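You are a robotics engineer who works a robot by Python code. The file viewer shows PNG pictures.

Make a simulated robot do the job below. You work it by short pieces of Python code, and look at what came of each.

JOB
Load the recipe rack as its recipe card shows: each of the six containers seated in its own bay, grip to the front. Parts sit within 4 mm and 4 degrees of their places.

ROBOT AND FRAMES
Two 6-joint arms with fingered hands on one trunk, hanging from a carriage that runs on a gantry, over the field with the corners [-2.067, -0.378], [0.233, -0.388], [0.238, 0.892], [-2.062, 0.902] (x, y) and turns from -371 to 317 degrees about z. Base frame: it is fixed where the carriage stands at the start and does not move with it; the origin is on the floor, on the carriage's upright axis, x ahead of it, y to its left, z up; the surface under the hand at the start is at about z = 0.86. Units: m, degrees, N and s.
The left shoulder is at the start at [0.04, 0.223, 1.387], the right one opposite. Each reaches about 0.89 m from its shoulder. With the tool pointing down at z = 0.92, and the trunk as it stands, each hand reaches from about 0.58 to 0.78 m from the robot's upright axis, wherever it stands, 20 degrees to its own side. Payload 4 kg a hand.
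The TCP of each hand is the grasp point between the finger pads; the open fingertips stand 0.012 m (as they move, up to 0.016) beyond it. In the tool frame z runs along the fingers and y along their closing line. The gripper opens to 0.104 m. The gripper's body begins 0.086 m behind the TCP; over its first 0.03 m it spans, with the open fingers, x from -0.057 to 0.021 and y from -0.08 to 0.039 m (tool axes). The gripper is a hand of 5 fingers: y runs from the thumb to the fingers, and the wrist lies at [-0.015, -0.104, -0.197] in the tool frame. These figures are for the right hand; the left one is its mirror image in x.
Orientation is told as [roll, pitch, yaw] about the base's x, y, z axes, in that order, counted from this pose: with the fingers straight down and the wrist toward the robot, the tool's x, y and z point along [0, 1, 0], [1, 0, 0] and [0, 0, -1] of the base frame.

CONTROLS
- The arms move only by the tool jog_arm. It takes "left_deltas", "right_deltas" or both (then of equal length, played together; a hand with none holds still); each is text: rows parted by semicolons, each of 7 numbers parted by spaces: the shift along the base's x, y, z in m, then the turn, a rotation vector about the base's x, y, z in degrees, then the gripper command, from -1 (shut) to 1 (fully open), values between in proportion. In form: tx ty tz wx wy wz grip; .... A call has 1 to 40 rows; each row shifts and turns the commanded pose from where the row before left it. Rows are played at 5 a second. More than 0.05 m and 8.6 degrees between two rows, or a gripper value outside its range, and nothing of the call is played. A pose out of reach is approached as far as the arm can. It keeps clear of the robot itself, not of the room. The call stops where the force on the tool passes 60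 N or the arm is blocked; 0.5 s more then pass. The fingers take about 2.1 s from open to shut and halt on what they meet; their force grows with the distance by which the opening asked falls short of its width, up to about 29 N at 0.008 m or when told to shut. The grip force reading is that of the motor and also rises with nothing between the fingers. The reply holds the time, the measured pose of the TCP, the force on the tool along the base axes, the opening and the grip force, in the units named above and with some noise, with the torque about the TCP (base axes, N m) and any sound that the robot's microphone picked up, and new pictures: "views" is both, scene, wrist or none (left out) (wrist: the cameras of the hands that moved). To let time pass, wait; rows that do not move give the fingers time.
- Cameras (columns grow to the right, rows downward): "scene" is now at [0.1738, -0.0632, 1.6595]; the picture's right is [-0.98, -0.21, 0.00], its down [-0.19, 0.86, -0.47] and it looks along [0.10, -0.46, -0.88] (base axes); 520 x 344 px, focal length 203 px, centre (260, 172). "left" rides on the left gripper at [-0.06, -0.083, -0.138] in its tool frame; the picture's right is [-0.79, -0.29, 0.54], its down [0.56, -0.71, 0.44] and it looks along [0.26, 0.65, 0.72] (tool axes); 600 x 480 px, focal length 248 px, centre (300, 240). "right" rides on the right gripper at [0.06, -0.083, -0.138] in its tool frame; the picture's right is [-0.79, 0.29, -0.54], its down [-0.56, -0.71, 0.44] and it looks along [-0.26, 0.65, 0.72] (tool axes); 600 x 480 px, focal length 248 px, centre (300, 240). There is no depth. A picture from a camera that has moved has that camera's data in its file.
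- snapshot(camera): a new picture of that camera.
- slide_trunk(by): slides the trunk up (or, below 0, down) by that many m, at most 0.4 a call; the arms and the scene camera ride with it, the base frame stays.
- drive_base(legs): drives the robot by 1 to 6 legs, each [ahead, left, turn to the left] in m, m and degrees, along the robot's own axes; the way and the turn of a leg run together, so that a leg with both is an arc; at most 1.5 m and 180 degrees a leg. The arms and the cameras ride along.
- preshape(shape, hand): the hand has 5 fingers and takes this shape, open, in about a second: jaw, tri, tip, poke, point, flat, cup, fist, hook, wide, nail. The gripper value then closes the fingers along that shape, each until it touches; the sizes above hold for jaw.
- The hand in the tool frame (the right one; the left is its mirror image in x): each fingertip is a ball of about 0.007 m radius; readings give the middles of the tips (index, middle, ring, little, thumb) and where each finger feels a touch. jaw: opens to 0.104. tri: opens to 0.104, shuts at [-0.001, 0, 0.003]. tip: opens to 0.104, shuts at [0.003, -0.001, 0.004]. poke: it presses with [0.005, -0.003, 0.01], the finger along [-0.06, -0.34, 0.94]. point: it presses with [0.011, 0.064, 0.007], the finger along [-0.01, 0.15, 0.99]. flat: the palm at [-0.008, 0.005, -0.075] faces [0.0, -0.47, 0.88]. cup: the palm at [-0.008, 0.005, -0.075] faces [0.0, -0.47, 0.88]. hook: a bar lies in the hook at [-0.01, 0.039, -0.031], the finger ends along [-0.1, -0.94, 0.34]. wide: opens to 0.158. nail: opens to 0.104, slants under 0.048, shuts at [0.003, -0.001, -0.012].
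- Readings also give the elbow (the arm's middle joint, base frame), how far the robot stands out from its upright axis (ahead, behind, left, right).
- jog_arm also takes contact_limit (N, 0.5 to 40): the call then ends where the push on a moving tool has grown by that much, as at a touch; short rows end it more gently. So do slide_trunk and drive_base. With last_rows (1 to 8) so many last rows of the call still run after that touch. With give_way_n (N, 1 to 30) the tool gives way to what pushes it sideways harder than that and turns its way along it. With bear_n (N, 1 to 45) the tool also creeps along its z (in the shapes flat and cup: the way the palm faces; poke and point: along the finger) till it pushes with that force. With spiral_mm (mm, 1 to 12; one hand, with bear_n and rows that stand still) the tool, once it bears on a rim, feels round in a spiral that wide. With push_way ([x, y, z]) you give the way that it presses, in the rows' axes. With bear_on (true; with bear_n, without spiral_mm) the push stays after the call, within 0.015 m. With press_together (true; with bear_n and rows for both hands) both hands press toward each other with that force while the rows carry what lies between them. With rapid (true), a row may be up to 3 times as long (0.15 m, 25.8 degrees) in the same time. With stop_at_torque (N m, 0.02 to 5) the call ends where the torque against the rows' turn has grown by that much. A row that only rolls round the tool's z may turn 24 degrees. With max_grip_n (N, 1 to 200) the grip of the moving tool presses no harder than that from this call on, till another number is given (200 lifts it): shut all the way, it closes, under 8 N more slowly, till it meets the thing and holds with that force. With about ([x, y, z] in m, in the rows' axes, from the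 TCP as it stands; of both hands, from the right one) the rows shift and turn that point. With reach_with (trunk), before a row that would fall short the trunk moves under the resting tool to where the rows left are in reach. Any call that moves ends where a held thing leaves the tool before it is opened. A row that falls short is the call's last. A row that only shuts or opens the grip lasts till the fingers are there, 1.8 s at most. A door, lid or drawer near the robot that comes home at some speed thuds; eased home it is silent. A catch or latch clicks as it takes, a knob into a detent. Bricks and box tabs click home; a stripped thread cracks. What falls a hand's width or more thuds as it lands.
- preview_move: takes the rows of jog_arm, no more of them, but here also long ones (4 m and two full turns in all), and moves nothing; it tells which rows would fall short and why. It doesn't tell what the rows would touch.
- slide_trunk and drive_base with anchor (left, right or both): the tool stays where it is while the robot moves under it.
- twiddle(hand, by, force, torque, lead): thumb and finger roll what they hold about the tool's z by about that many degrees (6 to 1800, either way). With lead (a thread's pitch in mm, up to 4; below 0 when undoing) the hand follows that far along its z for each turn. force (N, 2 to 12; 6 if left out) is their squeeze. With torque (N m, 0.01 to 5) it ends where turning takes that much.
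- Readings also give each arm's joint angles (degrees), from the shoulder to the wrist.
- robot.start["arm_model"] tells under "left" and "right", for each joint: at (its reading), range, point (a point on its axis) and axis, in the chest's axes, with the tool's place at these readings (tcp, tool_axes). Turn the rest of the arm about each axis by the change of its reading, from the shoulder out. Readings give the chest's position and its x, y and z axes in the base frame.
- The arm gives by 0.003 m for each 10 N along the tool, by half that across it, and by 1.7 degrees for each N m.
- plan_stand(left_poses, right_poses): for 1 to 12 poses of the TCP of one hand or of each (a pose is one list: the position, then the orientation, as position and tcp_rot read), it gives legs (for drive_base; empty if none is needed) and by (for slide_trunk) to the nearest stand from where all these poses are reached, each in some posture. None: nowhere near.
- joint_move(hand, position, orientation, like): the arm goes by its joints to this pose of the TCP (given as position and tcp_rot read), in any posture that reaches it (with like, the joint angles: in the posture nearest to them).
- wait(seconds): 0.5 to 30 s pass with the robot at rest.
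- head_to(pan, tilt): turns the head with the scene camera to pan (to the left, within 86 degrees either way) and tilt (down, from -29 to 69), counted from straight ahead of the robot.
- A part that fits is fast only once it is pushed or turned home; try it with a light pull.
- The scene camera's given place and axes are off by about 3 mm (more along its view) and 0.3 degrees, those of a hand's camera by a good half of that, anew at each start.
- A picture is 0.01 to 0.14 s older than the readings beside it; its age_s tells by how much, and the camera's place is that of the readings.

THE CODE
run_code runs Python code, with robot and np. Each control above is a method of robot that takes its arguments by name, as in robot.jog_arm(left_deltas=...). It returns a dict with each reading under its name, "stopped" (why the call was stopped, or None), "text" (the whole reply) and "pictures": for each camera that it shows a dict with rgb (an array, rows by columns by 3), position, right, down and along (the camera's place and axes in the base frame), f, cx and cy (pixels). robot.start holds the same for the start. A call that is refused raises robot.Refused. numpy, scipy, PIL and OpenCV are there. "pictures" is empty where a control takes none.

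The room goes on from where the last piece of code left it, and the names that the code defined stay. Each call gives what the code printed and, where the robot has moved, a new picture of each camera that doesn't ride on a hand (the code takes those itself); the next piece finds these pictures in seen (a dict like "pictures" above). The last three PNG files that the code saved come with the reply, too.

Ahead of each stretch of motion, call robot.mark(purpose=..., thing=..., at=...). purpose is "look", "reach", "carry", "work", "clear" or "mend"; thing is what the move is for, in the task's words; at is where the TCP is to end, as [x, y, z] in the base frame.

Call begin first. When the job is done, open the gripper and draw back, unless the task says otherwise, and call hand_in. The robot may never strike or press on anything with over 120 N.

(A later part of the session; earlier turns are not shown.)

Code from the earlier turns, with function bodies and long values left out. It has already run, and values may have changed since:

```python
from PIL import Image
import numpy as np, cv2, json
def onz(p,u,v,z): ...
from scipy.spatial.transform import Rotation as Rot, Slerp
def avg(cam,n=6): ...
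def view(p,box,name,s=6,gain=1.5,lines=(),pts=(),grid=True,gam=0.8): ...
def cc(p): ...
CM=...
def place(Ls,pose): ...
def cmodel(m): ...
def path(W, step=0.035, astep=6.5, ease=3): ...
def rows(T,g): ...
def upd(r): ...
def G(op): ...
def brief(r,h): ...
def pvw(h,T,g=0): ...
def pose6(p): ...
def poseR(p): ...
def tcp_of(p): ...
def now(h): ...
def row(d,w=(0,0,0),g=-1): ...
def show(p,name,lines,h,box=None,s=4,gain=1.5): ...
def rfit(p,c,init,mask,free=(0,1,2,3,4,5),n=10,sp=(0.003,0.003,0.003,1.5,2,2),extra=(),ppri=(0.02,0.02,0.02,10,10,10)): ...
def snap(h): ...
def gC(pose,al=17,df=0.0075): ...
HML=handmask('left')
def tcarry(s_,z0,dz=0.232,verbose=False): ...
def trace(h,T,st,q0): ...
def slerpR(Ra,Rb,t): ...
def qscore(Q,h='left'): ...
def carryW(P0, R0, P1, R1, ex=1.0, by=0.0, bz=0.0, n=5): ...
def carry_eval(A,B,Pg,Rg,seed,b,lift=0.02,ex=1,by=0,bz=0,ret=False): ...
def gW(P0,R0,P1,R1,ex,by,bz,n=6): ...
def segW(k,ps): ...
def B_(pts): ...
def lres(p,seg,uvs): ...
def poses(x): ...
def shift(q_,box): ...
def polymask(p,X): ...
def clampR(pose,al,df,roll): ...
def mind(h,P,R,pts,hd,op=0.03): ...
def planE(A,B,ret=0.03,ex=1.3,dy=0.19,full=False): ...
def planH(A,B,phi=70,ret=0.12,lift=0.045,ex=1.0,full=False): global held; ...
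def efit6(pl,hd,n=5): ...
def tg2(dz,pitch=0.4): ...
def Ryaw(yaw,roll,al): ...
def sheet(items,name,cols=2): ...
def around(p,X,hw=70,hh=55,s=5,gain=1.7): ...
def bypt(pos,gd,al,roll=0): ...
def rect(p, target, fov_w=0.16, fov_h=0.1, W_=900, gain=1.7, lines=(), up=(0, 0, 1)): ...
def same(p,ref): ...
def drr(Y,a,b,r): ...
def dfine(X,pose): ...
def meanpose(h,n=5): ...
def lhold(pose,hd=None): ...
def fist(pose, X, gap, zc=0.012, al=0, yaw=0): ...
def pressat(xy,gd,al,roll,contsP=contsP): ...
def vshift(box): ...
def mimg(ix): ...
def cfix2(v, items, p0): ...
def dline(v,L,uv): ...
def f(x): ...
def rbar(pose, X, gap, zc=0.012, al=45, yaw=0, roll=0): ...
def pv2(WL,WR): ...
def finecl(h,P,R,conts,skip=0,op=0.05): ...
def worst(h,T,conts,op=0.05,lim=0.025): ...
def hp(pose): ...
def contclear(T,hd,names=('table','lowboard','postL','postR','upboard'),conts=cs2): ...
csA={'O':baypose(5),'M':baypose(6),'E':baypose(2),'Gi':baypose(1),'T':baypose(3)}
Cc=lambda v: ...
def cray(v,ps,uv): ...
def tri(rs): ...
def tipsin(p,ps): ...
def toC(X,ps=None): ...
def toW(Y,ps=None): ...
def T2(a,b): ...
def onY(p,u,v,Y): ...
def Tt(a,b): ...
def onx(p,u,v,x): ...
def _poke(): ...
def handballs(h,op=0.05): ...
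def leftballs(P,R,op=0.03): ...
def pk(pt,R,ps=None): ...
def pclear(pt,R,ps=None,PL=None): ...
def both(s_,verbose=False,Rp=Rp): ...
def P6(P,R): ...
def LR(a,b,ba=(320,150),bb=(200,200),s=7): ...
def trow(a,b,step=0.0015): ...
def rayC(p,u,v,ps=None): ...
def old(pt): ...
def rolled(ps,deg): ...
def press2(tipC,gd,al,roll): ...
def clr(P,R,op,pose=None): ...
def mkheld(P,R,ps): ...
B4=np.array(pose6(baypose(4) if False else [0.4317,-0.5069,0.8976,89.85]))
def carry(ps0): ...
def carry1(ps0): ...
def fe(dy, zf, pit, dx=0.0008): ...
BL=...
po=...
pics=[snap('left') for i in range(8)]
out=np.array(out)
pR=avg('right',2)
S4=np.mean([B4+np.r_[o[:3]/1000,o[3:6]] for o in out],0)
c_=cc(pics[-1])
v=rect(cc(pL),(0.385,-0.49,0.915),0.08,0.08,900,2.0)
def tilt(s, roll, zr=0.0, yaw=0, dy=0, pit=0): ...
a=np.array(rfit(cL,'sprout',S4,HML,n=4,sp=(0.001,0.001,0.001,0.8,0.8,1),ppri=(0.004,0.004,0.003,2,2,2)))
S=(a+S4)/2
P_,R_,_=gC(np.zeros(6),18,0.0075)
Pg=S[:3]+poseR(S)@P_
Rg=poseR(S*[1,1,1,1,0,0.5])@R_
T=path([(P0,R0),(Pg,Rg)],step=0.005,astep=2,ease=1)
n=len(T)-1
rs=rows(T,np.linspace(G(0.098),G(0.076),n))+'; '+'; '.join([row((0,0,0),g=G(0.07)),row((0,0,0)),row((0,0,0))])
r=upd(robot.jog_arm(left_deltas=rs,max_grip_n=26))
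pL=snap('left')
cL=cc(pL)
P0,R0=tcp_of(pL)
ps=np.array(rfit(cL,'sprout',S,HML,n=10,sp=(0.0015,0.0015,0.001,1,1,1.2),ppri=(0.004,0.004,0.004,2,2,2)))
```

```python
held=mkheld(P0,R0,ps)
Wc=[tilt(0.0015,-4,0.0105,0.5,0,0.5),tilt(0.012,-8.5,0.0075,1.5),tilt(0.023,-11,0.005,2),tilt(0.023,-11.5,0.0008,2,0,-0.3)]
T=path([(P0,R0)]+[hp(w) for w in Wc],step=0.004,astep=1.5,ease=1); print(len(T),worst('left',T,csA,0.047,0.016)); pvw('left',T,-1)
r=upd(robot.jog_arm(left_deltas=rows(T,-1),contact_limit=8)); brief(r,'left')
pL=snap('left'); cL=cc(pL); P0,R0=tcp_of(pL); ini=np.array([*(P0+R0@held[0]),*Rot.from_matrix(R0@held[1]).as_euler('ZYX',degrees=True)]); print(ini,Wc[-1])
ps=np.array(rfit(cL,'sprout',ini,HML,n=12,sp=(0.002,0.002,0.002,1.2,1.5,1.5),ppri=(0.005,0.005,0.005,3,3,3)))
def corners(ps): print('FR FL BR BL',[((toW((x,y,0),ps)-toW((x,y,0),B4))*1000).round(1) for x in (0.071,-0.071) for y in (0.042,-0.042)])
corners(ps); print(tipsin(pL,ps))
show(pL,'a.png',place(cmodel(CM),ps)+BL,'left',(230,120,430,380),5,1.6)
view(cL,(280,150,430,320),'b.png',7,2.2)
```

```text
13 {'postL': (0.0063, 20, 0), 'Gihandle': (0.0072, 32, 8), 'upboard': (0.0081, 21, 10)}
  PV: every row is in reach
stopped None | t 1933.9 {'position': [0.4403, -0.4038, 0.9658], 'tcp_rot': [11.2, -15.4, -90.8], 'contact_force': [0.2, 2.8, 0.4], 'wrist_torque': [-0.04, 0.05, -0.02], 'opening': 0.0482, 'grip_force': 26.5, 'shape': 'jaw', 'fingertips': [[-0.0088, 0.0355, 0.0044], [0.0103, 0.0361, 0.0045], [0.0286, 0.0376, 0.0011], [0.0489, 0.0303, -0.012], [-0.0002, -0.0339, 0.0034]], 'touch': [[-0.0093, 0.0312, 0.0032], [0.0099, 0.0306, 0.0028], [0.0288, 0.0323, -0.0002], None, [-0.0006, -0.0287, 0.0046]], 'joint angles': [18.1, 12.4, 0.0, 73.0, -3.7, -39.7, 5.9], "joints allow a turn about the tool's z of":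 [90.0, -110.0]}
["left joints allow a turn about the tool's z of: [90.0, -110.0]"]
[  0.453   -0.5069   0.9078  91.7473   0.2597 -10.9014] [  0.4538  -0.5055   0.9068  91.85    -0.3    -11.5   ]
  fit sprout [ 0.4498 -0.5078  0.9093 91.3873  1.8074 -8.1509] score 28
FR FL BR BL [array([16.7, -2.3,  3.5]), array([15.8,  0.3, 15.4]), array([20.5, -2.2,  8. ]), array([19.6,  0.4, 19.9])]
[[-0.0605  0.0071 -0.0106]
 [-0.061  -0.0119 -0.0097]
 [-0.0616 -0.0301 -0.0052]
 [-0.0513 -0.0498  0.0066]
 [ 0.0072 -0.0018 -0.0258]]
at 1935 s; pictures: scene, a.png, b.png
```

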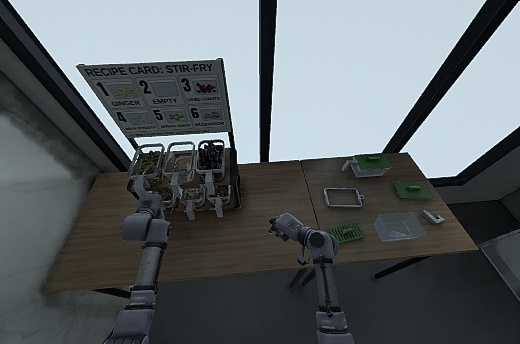

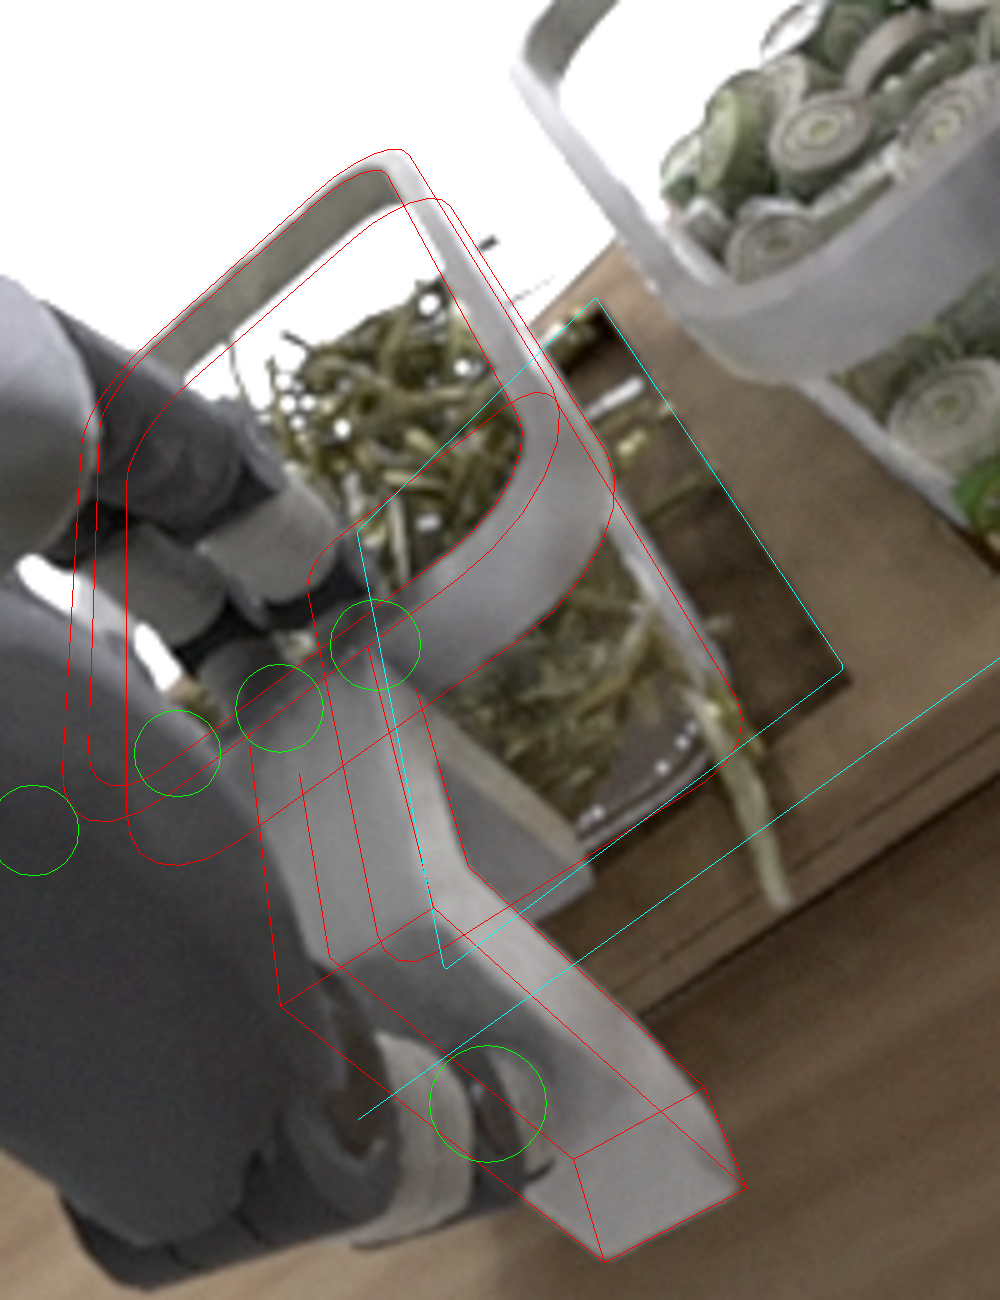

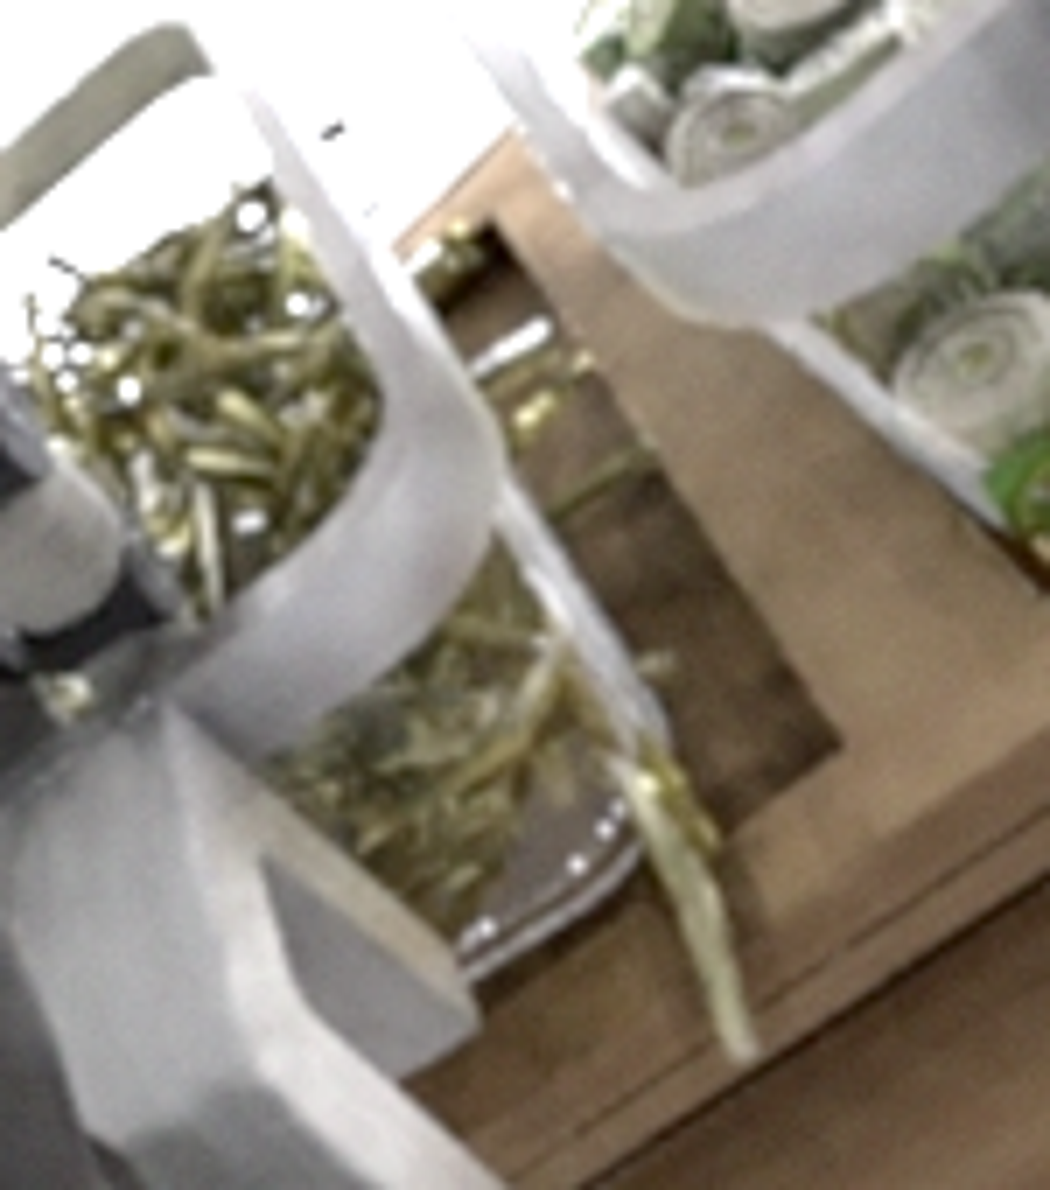

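```python
held=mkheld(P0,R0,ps)
Rr=Rot.from_rotvec(poseR(ps)[:,0]*np.radians(-1.5)).as_matrix(); piv=toW((0,-0.042,0),ps)
P1=piv+Rr@(P0-piv)+[0.0065,0.0015,-0.0005]; R1=Rr@R0
T=path([(P0,R0),(P1,R1)],step=0.002,astep=1,ease=1); print(len(T),worst('left',T,csA,0.047,0.016),{k:round(float(min(v)),4) for k,v in contclear(T,held,names=('postL',),conts={}).items()})
r=upd(robot.jog_arm(left_deltas=rows(T,-1)+'; '+'; '.join([row((0,0,0))]*3),contact_limit=6)); brief(r,'left')
pL=snap('left'); cL=cc(pL); P0,R0=tcp_of(pL); ini=np.array([*(P0+R0@held[0]),*Rot.from_matrix(R0@held[1]).as_euler('ZYX',degrees=True)]); print(ini)
ps=np.array(rfit(cL,'sprout',ini,HML,n=12,sp=(0.002,0.002,0.002,1.2,1.5,1.5),ppri=(0.005,0.005,0.005,3,3,3)))
corners(ps); print(tipsin(pL,ps))
show(pL,'a.png',place(cmodel(CM),ps)+BL,'left',(230,120,430,380),4,1.6)
view(cL,(280,150,430,320),'b.png',7,2.4)
```

```text
5 {'Gihandle': (0.0115, 32, 0), 'upboard': (0.0112, 21, 0), 'postL': (0.0058, 18, 4)} {'postL': 0.0059}
stopped None | t 1939.9 {'position': [0.445, -0.4043, 0.9644], 'tcp_rot': [12.5, -15.3, -90.9], 'contact_force': [-0.1, -1.0, -1.3], 'mean force': [-0.01, 0.08, -1.1], 'wrist_torque': [0.09, 0.06, 0.04], 'opening': 0.0463, 'grip_force': 25.9, 'shape': 'jaw', 'fingertips': [[-0.0086, 0.0341, 0.0037], [0.0106, 0.0351, 0.0036], [0.0286, 0.0352, 0.0], [0.049, 0.0265, -0.0119], [0.0011, -0.0332, 0.0032]], 'touch': [[-0.0092, 0.0297, 0.003], [0.0104, 0.0303, 0.0032], [0.0292, 0.0315, -0.0014], None, [0.0007, -0.029, 0.0052]], 'joint angles': [18.0, 12.4, 0.0, 72.5, -5.4, -39.4, 6.4], "joints allow a turn about the tool's z of": [90.0, -110.0]}
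["left joints allow a turn about the tool's z of: [90.0, -110.0]"]
[ 0.4585 -0.507   0.9086 91.7161  1.7322 -9.6964]
  fit sprout [  0.4583  -0.5069   0.9094  91.2439   2.1109 -10.2813] score 27
FR FL BR BL [array([25.6, -1.3,  1.7]), array([24.2,  1.3, 16.7]), array([29. , -1.2,  7. ]), array([27.6,  1.4, 21.9])]
[[-0.0596  0.0068 -0.0105]
 [-0.0603 -0.0124 -0.0096]
 [-0.0594 -0.0302 -0.0054]
 [-0.048  -0.0502  0.0049]
 [ 0.0061 -0.0027 -0.0252]]
at 1941 s; pictures: scene, a.png, b.png
```

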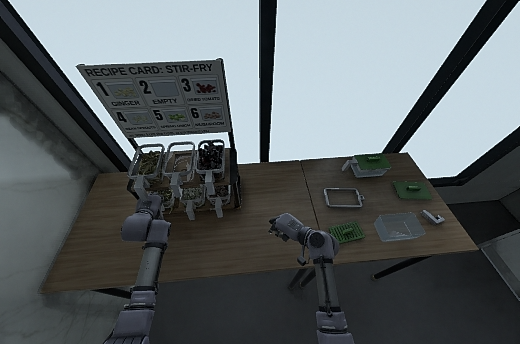

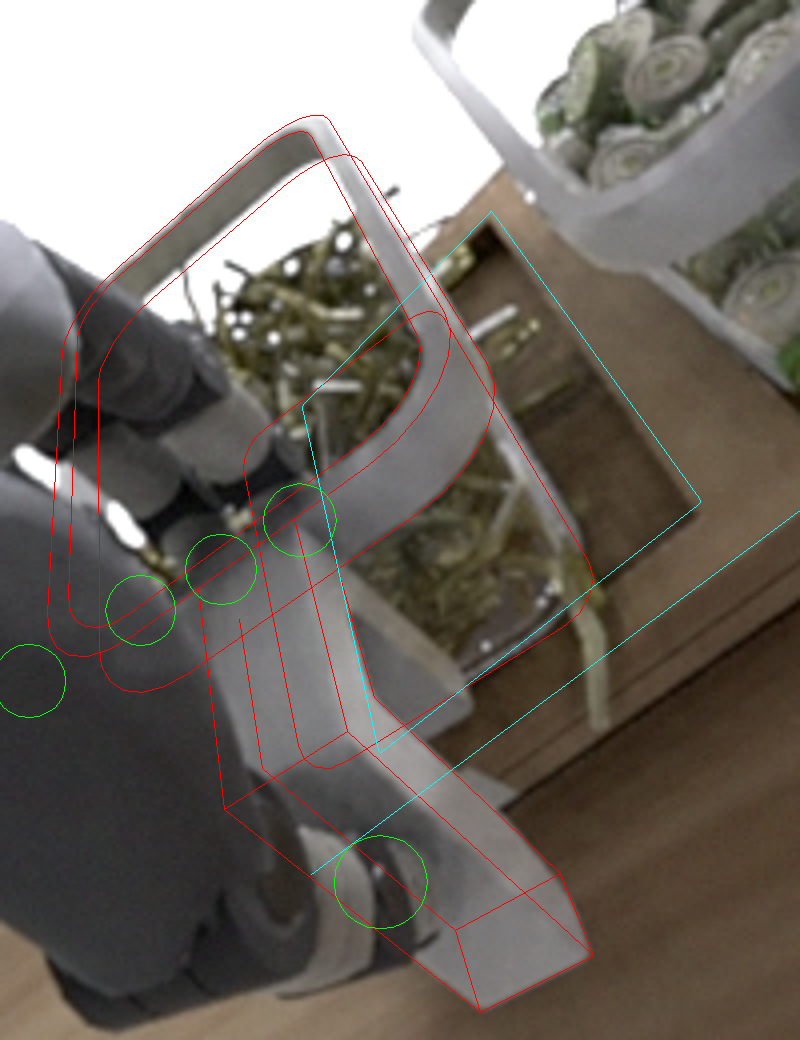

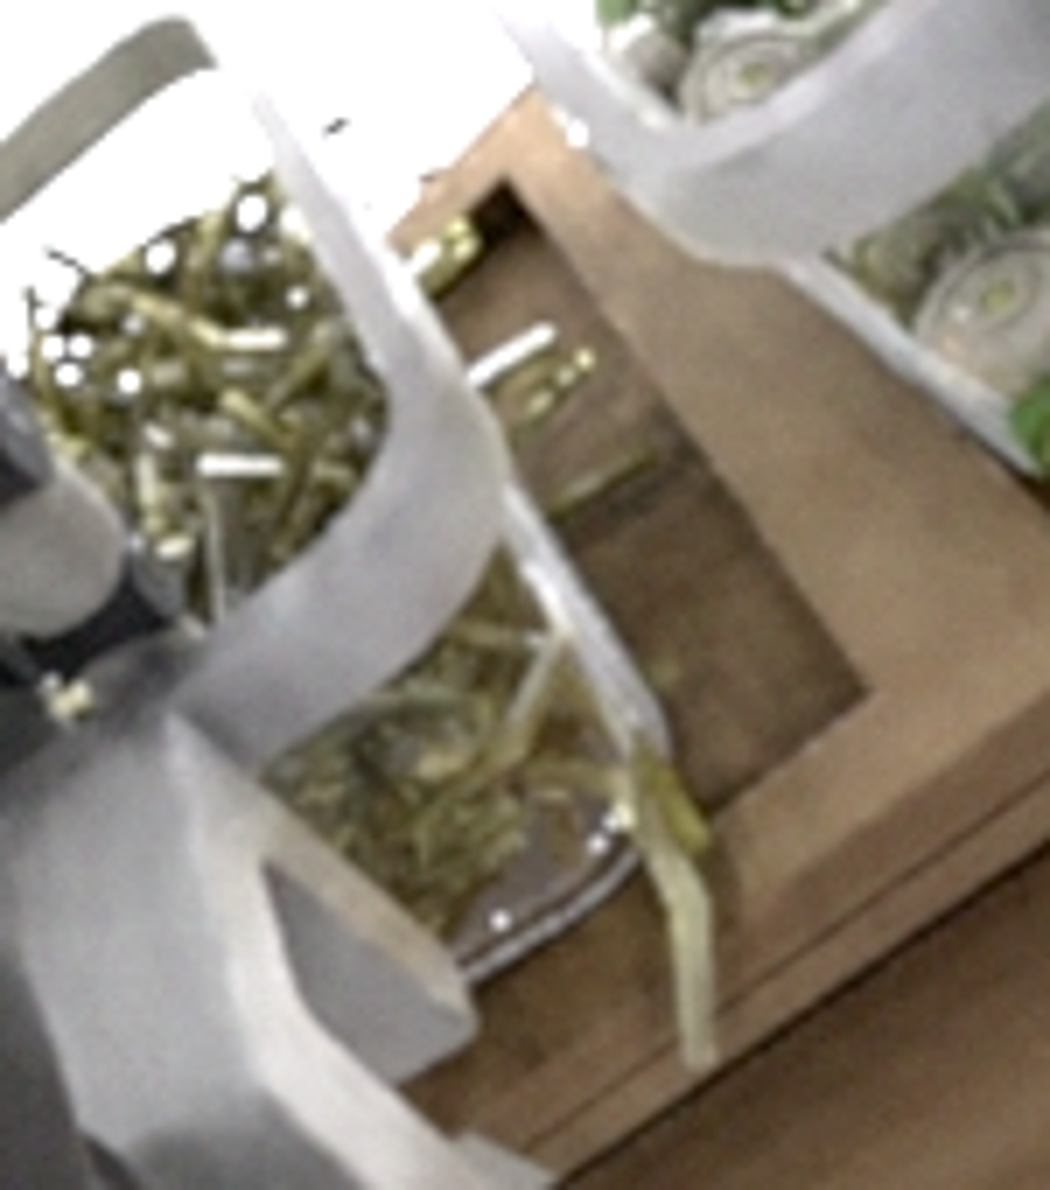

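```python
held=mkheld(P0,R0,ps)
Wa=[tilt(0.025,-10.8,-0.0005,0.5,-0.0005,-0.8)]
Ta=path([(P0,R0)]+[hp(w) for w in Wa],step=0.003,astep=1.2,ease=1)
Tb=path([Ta[-1],hp(tilt(0.003,-10.3,-0.0005,-0.7,-0.0005,-0.8))],step=0.002,astep=1.2,ease=1)
print(len(Ta),len(Tb),worst('left',Ta+Tb,csA,0.047,0.016))
r=upd(robot.jog_arm(left_deltas=rows(Ta,-1),contact_limit=8)); brief(r,'left')
assert r['stopped'] is None
r=upd(robot.jog_arm(left_deltas=rows(Tb,-1)+'; '+'; '.join([row((0,0,0))]*2),contact_limit=6.5)); brief(r,'left')
pL=snap('left'); cL=cc(pL); P0,R0=tcp_of(pL); ini=np.array([*(P0+R0@held[0]),*Rot.from_matrix(R0@held[1]).as_euler('ZYX',degrees=True)]); print(ini)
ps=np.array(rfit(cL,'sprout',ini,HML,n=14,sp=(0.002,0.002,0.002,1.8,1.5,2),ppri=(0.007,0.005,0.005,4,3,4)))
corners(ps); print(tipsin(pL,ps))
show(pL,'a.png',place(cmodel(CM),ps)+BL,'left',(230,120,430,380),4,1.6)
view(cL,(280,150,430,320),'b.png',7,2.4)
```

```text
5 12 {'Gihandle': (0.0055, 35, 14), 'upboard': (0.0075, 34, 16), 'postL': (0.0043, 18, 0)}
stopped None | t 1946.4 {'position': [0.4446, -0.4071, 0.9634], 'tcp_rot': [13.4, -12.3, -92.2], 'contact_force': [0.3, 2.6, -1.1], 'wrist_torque': [0.07, 0.08, 0.01], 'opening': 0.0457, 'grip_force': 25.9, 'shape': 'jaw', 'fingertips': [[-0.0086, 0.0331, 0.0048], [0.0101, 0.0346, 0.0041], [0.0288, 0.0344, 0.0003], [0.049, 0.0265, -0.0119], [-0.001, -0.0336, 0.0023]], 'touch': [[-0.0086, 0.0302, 0.0037], [0.0095, 0.029, 0.0035], [0.0295, 0.0301, 0.0002], None, [-0.0008, -0.0296, 0.0044]], 'joint angles': [20.0, 12.0, 0.0, 71.4, -4.1, -42.6, 3.0], "joints allow a turn about the tool's z of": [80.0, -100.0]}
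["left joints allow a turn about the tool's z of: [80.0, -100.0]"]
stopped stopped in row 9 (left hand): the force on the tool changed by as much as was asked; the commanded pose now lies on the row's line, as far along as the tool got | t 1949.1 {'position': [0.4367, -0.4046, 0.9655], 'tcp_rot': [13.2, -12.0, -92.1], 'contact_force': [3.2, 3.6, 0.8], 'wrist_torque': [0.08, -0.03, 0.16], 'opening': 0.0456, 'grip_force': 26.1, 'shape': 'jaw', 'fingertips': [[-0.0086, 0.0331, 0.0048], [0.0101, 0.0346, 0.0041], [0.0292, 0.0345, -0.0003], [0.0485, 0.026, -0.0123], [0.0001, -0.0341, 0.0031]], 'touch': [[-0.0093, 0.0294, 0.0042], [0.0092, 0.0294, 0.0033], [0.0282, 0.0283, -0.0006], None, [0.001, -0.0295, 0.0055]], 'joint angles': [19.9, 11.3, 0.0, 72.2, -4.6, -43.7, 3.0], "joints allow a turn about the tool's z of": [90.0, -100.0]}
["left joints allow a turn about the tool's z of: [90.0, -100.0]", "stopped in row 9 (left hand): the force on the tool changed by as much as was asked; the commanded pose now lies on the row's line, as far along as the tool got"]
[  0.4456  -0.5059   0.904   90.1415  -1.0815 -10.8981]
  fit sprout [  0.4485  -0.5074   0.9069  91.5445   1.381  -11.1958] score 29
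FR FL BR BL [array([15.6, -2. , -0.6]), array([13.9,  0.9, 15.7]), array([19.8, -1.9,  2.9]), array([18.1,  1. , 19.2])]
[[-0.0594  0.0077 -0.0115]
 [-0.0612 -0.0109 -0.01  ]
 [-0.0607 -0.0299 -0.0051]
 [-0.0504 -0.0492  0.0056]
 [ 0.0066 -0.0028 -0.0226]]
at 1950 s; pictures: scene, a.png, b.png
```

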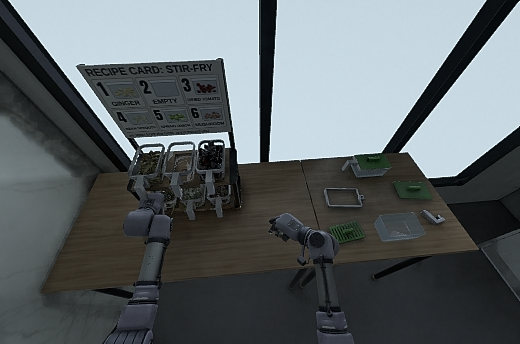

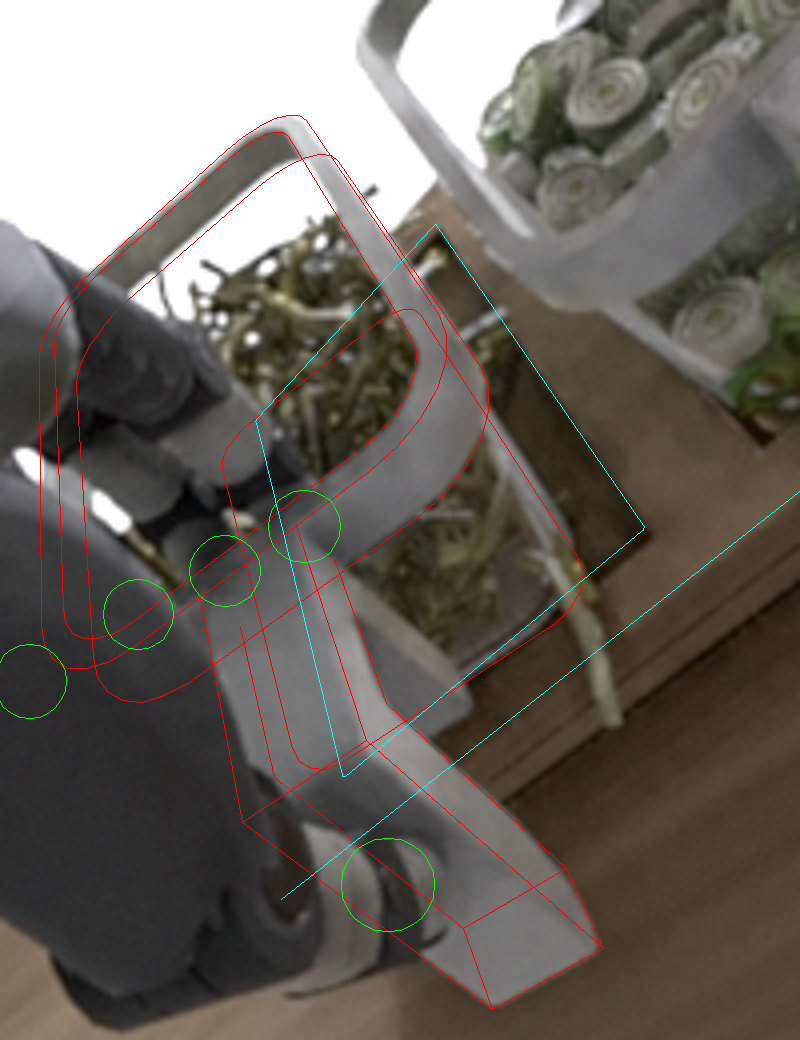

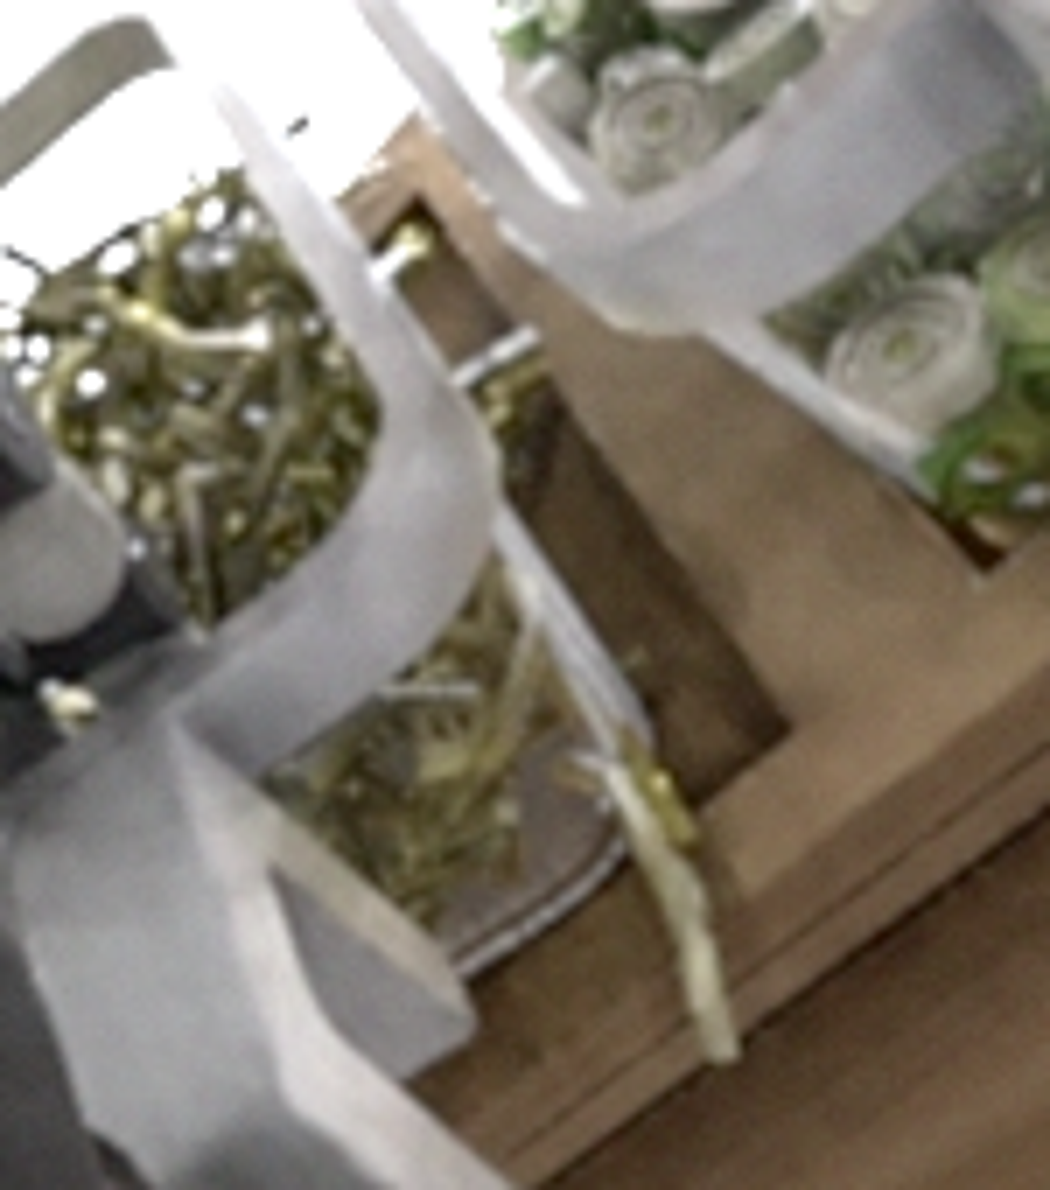

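```python
rs=[row((-0.0011,0.0004 if i<5 else 0,0),(0,0,-0.12)) for i in range(8)]+[row((0,0,0))]*2
r=upd(robot.jog_arm(left_deltas='; '.join(rs),contact_limit=7)); brief(r,'left')
held=mkheld(P0,R0,ps)
pL=snap('left'); cL=cc(pL); P0,R0=tcp_of(pL); ini=np.array([*(P0+R0@held[0]),*Rot.from_matrix(R0@held[1]).as_euler('ZYX',degrees=True)]); print(ini)
ps=np.array(rfit(cL,'sprout',ini,HML,n=14,sp=(0.002,0.002,0.002,1.8,1.5,2),ppri=(0.007,0.005,0.005,4,3,4)))
corners(ps); print(tipsin(pL,ps))
show(pL,'a.png',place(cmodel(CM),ps)+BL,'left',(230,120,430,380),4,1.6)
view(cL,(280,150,430,320),'b.png',7,2.4)
```

```text
stopped None | t 1956.4 {'position': [0.4302, -0.4048, 0.9678], 'tcp_rot': [13.4, -12.2, -92.8], 'contact_force': [7.6, 2.9, 3.3], 'mean force': [6.58, 2.36, 2.23], 'wrist_torque': [0.1, -0.18, 0.6], 'opening': 0.0459, 'grip_force': 26.3, 'shape': 'jaw', 'fingertips': [[-0.0086, 0.0331, 0.0048], [0.0105, 0.0331, 0.0034], [0.0293, 0.0329, -0.0001], [0.0484, 0.0246, -0.0117], [-0.0011, -0.0337, 0.0029]], 'touch': [[-0.0082, 0.0299, 0.004], [0.0101, 0.0284, 0.0036], [0.0276, 0.0276, -0.0014], [0.0465, 0.0274, -0.0059], [-0.0011, -0.0304, 0.0052]], 'joint angles': [19.5, 10.5, 0.0, 73.0, -5.3, -43.7, 2.8], "joints allow a turn about the tool's z of": [90.0, -110.0]}
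["left joints allow a turn about the tool's z of: [90.0, -110.0]"]
[  0.4434  -0.5067   0.9088  91.0456   1.6591 -11.5058]
  fit sprout [  0.4486  -0.5059   0.9097  93.4144   1.8672 -12.9429] score 37
FR FL BR BL [array([13.6, -2. ,  0.4]), array([11.3,  3.7, 19.2]), array([22.5, -1.7,  5. ]), array([20.1,  4. , 23.8])]
[[-0.0594  0.0085 -0.0115]
 [-0.0603 -0.0106 -0.0101]
 [-0.0606 -0.0294 -0.0066]
 [-0.0514 -0.0491  0.0032]
 [ 0.0059 -0.0032 -0.0229]]
at 1957 s; pictures: scene, a.png, b.png
```

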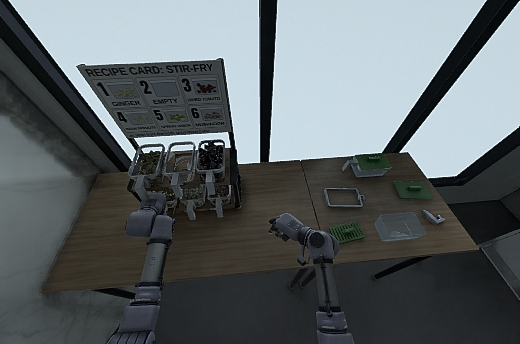

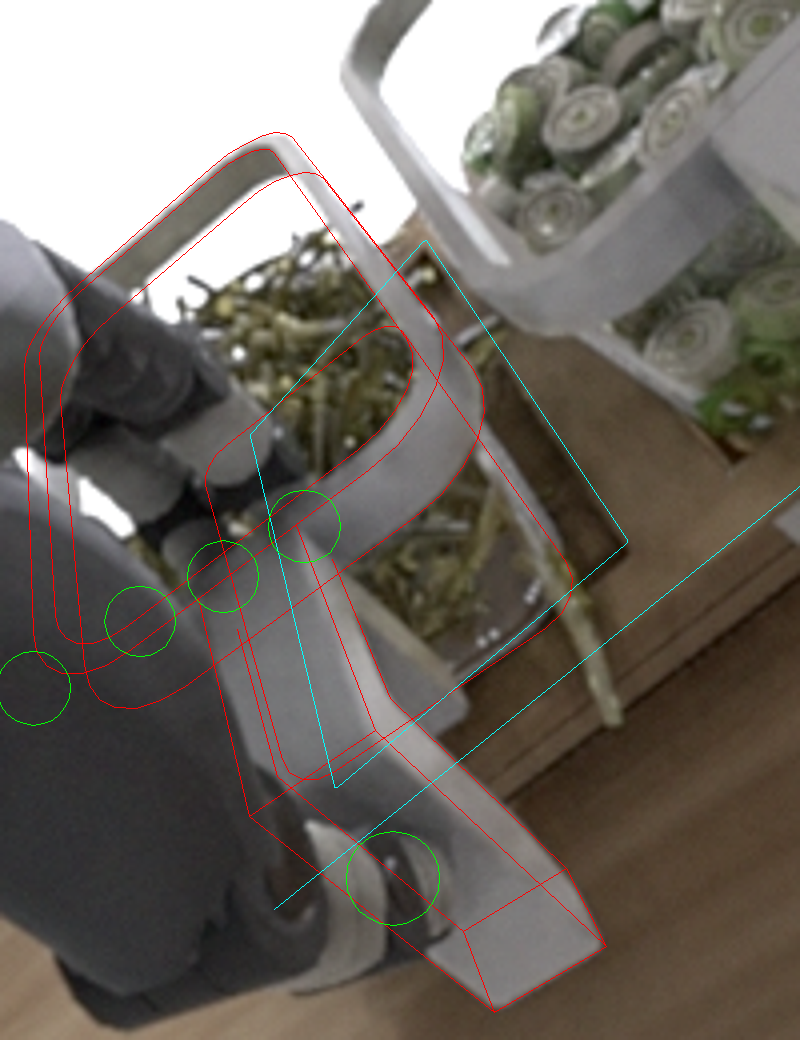

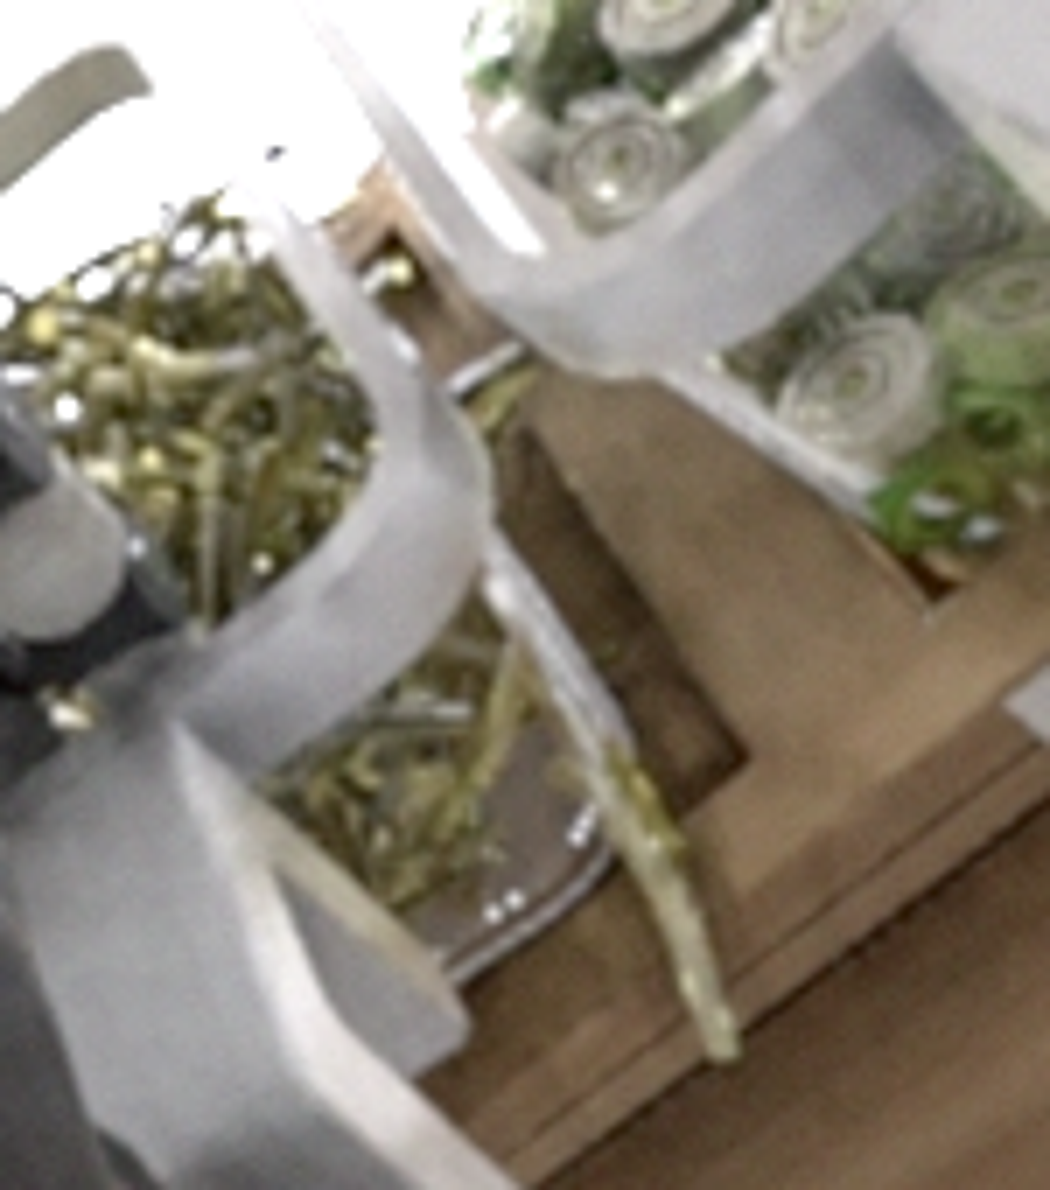

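```python
for i in range(3):
    r=upd(robot.wait(seconds=2)); print(r['t'],r.get('left_mean force'),r['left_wrist_torque'],r['left_opening'],r['left_fingertips'][4],r['left_position'])
held=mkheld(P0,R0,ps)
pL=snap('left'); cL=cc(pL); P0,R0=tcp_of(pL); ini=np.array([*(P0+R0@held[0]),*Rot.from_matrix(R0@held[1]).as_euler('ZYX',degrees=True)])
ps=np.array(rfit(cL,'sprout',ini,HML,n=14,sp=(0.002,0.002,0.002,1.8,1.5,2),ppri=(0.007,0.005,0.005,4,3,4)))
corners(ps); print(tipsin(pL,ps))
show(pL,'a.png',place(cmodel(CM),ps)+BL,'left',(230,120,430,380),4,1.6)
view(cL,(280,150,430,320),'b.png',7,2.4)
```

```text
1963.8 [6.35, 2.63, 2.88] [0.01, -0.15, 0.7] 0.0449 [0.0004, -0.0344, 0.0028] [0.4287, -0.4032, 0.9661]
1966.2 [6.56, 2.51, 3.15] [0.01, -0.17, 0.66] 0.0449 [0.0004, -0.0344, 0.0028] [0.4287, -0.4032, 0.9661]
1968.6 [6.6, 2.47, 3.06] [0.04, -0.15, 0.68] 0.0449 [0.0004, -0.0344, 0.0028] [0.4287, -0.4033, 0.9661]
  fit sprout [  0.4483  -0.5057   0.9109  93.2946   1.9382 -12.8608] score 37
FR FL BR BL [array([13.4, -1.7,  1.5]), array([11.2,  3.8, 20.2]), array([22. , -1.4,  6.3]), array([19.7,  4.1, 25. ])]
[[-0.0593  0.0089 -0.011 ]
 [-0.0601 -0.0096 -0.0098]
 [-0.0604 -0.029  -0.0061]
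 [-0.0511 -0.0487  0.0036]
 [ 0.0066 -0.0041 -0.0224]]
at 1970 s; pictures: scene, a.png, b.png
```

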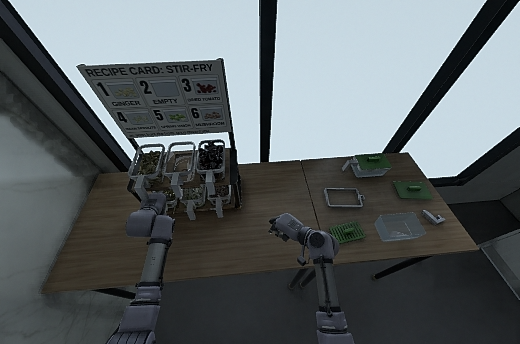

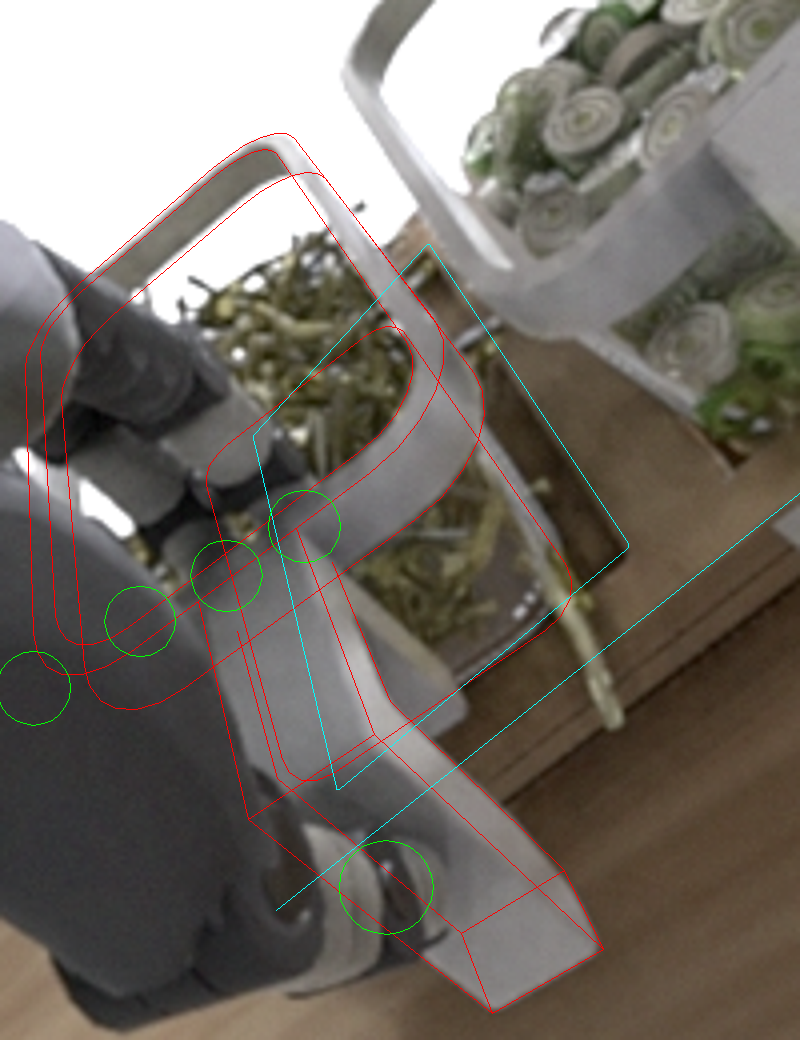

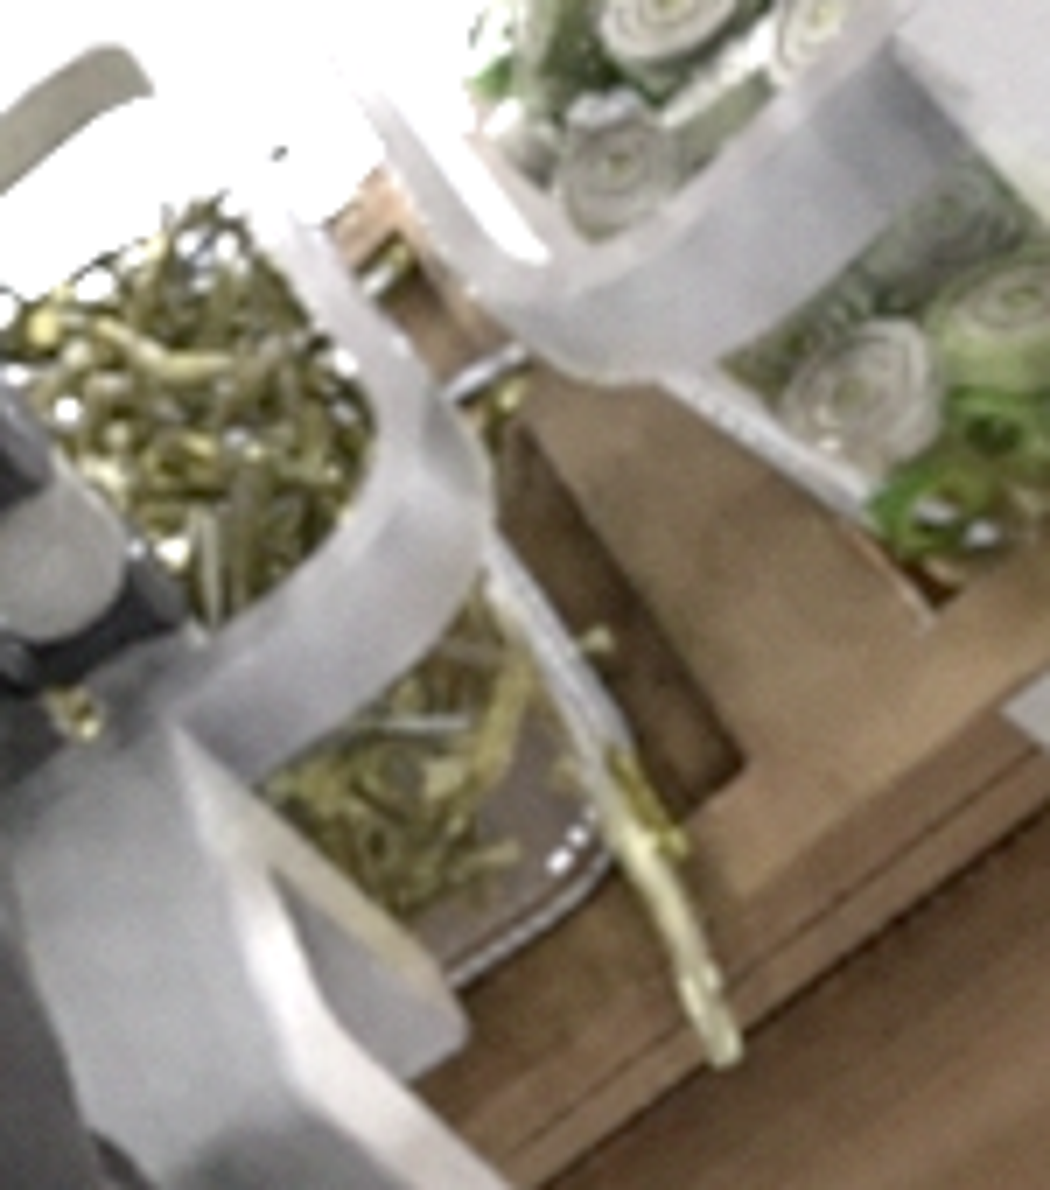

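```python
held=mkheld(P0,R0,ps)
St=tilt(0.0185,-9,0.0005); print(St)
P_,R_,_=gC(np.zeros(6),20,0.0075)
for al in (18,21,24):
  for dz,dyy,rr in ((0.013,0.002,-9),(0.016,0.002,-9),(0.016,0.002,-5),(0.014,0.006,-7)):
    P_,R_,_=gC(np.zeros(6),al,0.0075); Pe=toW(P_+[dyy,0,dz],St); Re=poseR(B4+[0,0,0,0,0,rr])@R_
    o=[]
    for dy in (0,0.02,0.04,0.07):
        c=finecl('left',Pe+[0,dy,0],Re,dict(csA,s=St),0,0.104); o.append({k:v for k,v in c.items() if v[0]<0.007})
    print(al,dz,rr,o)
```

```text
[ 0.4497 -0.5069  0.9047 89.85    0.     -9.    ]
18 0.013 -9 [{'Gihandle': (0.0064, 32), 'sbody': (0.0034, 6), 'srim': (0.0034, 6), 'upboard': (0.006, 21)}, {'sbody': (0.0034, 6), 'srim': (0.0034, 6), 'shandle': (0.0034, 6)}, {'srim': (0.0062, 6), 'shandle': (0.0034, 6)}, {'shandle': (0.0034, 6)}]
18 0.016 -9 [{'Gihandle': (0.0038, 32), 'sbody': (0.0064, 6), 'srim': (0.0064, 6), 'upboard': (0.0037, 21)}, {'sbody': (0.0064, 6), 'srim': (0.0064, 6), 'shandle': (0.0064, 6)}, {'shandle': (0.0064, 6)}, {'shandle': (0.0064, 6)}]
18 0.016 -5 [{'Gihandle': (0.0046, 32), 'sbody': (0.0057, 6), 'srim': (0.0057, 6), 'upboard': (0.0058, 21)}, {'sbody': (0.0057, 6), 'srim': (0.0057, 6), 'shandle': (0.0057, 6)}, {'shandle': (0.0057, 6)}, {'shandle': (0.0057, 6)}]
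18 0.014 -7 [{'sbody': (0.0041, 6), 'srim': (0.0041, 6)}, {'sbody': (0.0041, 6), 'srim': (0.0041, 6), 'shandle': (0.0041, 6)}, {'shandle': (0.0041, 6)}, {'shandle': (0.0041, 6)}]
21 0.013 -9 [{'sbody': (0.004, 6), 'srim': (0.004, 6)}, {'sbody': (0.004, 6), 'srim': (0.004, 6), 'shandle': (0.004, 6)}, {'shandle': (0.0041, 6)}, {'shandle': (0.0041, 6)}]
21 0.016 -9 [{}, {}, {}, {}]
21 0.016 -5 [{'sbody': (0.0063, 6), 'srim': (0.0063, 6)}, {'sbody': (0.0063, 6), 'srim': (0.0063, 6), 'shandle': (0.0063, 6)}, {'shandle': (0.0063, 6)}, {'shandle': (0.0063, 6)}]
21 0.014 -7 [{'sbody': (0.0047, 6), 'srim': (0.0047, 6)}, {'sbody': (0.0047, 6), 'srim': (0.0047, 6), 'shandle': (0.0047, 6)}, {'shandle': (0.0047, 6)}, {'shandle': (0.0047, 6)}]
24 0.013 -9 [{'sbody': (0.0045, 6), 'srim': (0.0045, 6)}, {'sbody': (0.0045, 6), 'srim': (0.0045, 6), 'shandle': (0.0045, 6)}, {'shandle': (0.0045, 6)}, {'shandle': (0.0045, 6)}]
24 0.016 -9 [{}, {}, {}, {}]
24 0.016 -5 [{'sbody': (0.0067, 6), 'srim': (0.0067, 6)}, {'sbody': (0.0067, 6), 'srim': (0.0067, 6), 'shandle': (0.0067, 6)}, {'shandle': (0.0067, 6)}, {'shandle': (0.0067, 6)}]
24 0.014 -7 [{'sbody': (0.0051, 6), 'srim': (0.0051, 6)}, {'sbody': (0.0051, 6), 'srim': (0.0051, 6), 'shandle': (0.0051, 6)}, {'shandle': (0.0051, 6)}, {'shandle': (0.0051, 6)}]
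at 1970 s; pictures: none, as the robot has not moved
```

```python
rs=[row((0,0.0011,0),(0,0,-0.15)) for i in range(5)]+[row((0,0,0))]*3
r=upd(robot.jog_arm(left_deltas='; '.join(rs),contact_limit=9)); brief(r,'left')
pL=snap('left'); cL=cc(pL); P0,R0=tcp_of(pL); ini=np.array([*(P0+R0@held[0]),*Rot.from_matrix(R0@held[1]).as_euler('ZYX',degrees=True)])
ps=np.array(rfit(cL,'sprout',ini,HML,n=14,sp=(0.002,0.002,0.002,1.8,1.5,2),ppri=(0.007,0.005,0.005,4,3,4)))
corners(ps); print(tipsin(pL,ps))
show(pL,'a.png',place(cmodel(CM),ps)+BL,'left',(230,120,430,380),4,1.6)
view(cL,(280,150,430,320),'b.png',7,2.4)
```

```text
stopped None | t 1975.7 {'position': [0.4297, -0.4002, 0.9672], 'tcp_rot': [13.6, -12.5, -93.7], 'contact_force': [5.4, -1.1, 1.7], 'mean force': [6.24, -0.34, 1.4], 'wrist_torque': [-0.05, -0.17, 0.62], 'opening': 0.045, 'grip_force': 26.2, 'shape': 'jaw', 'fingertips': [[-0.0087, 0.0338, 0.0038], [0.0099, 0.033, 0.0036], [0.0293, 0.0329, -0.0001], [0.0484, 0.0246, -0.0117], [-0.0009, -0.0345, 0.0028]], 'touch': [[-0.0095, 0.0301, 0.0035], [0.0096, 0.0282, 0.0029], [0.0274, 0.0275, -0.0008], [0.0474, 0.0288, -0.0061], [-0.0006, -0.0298, 0.0051]], 'joint angles': [18.5, 10.8, 0.0, 74.4, -4.3, -43.6, 1.7], "joints allow a turn about the tool's z of": [90.0, -110.0]}
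["left joints allow a turn about the tool's z of: [90.0, -110.0]"]
  fit sprout [  0.446   -0.5033   0.912   92.8746   2.8529 -12.9363] score 34
FR FL BR BL [array([11.7,  0.8,  1.5]), array([ 9.4,  6. , 20.3]), array([19.2,  1.1,  8.6]), array([16.9,  6.4, 27.4])]
[[-0.0596  0.0092 -0.0099]
 [-0.0601 -0.0094 -0.0098]
 [-0.0607 -0.0288 -0.0061]
 [-0.0518 -0.0486  0.0038]
 [ 0.0069 -0.0035 -0.0217]]
at 1977 s; pictures: scene, a.png, b.png
```

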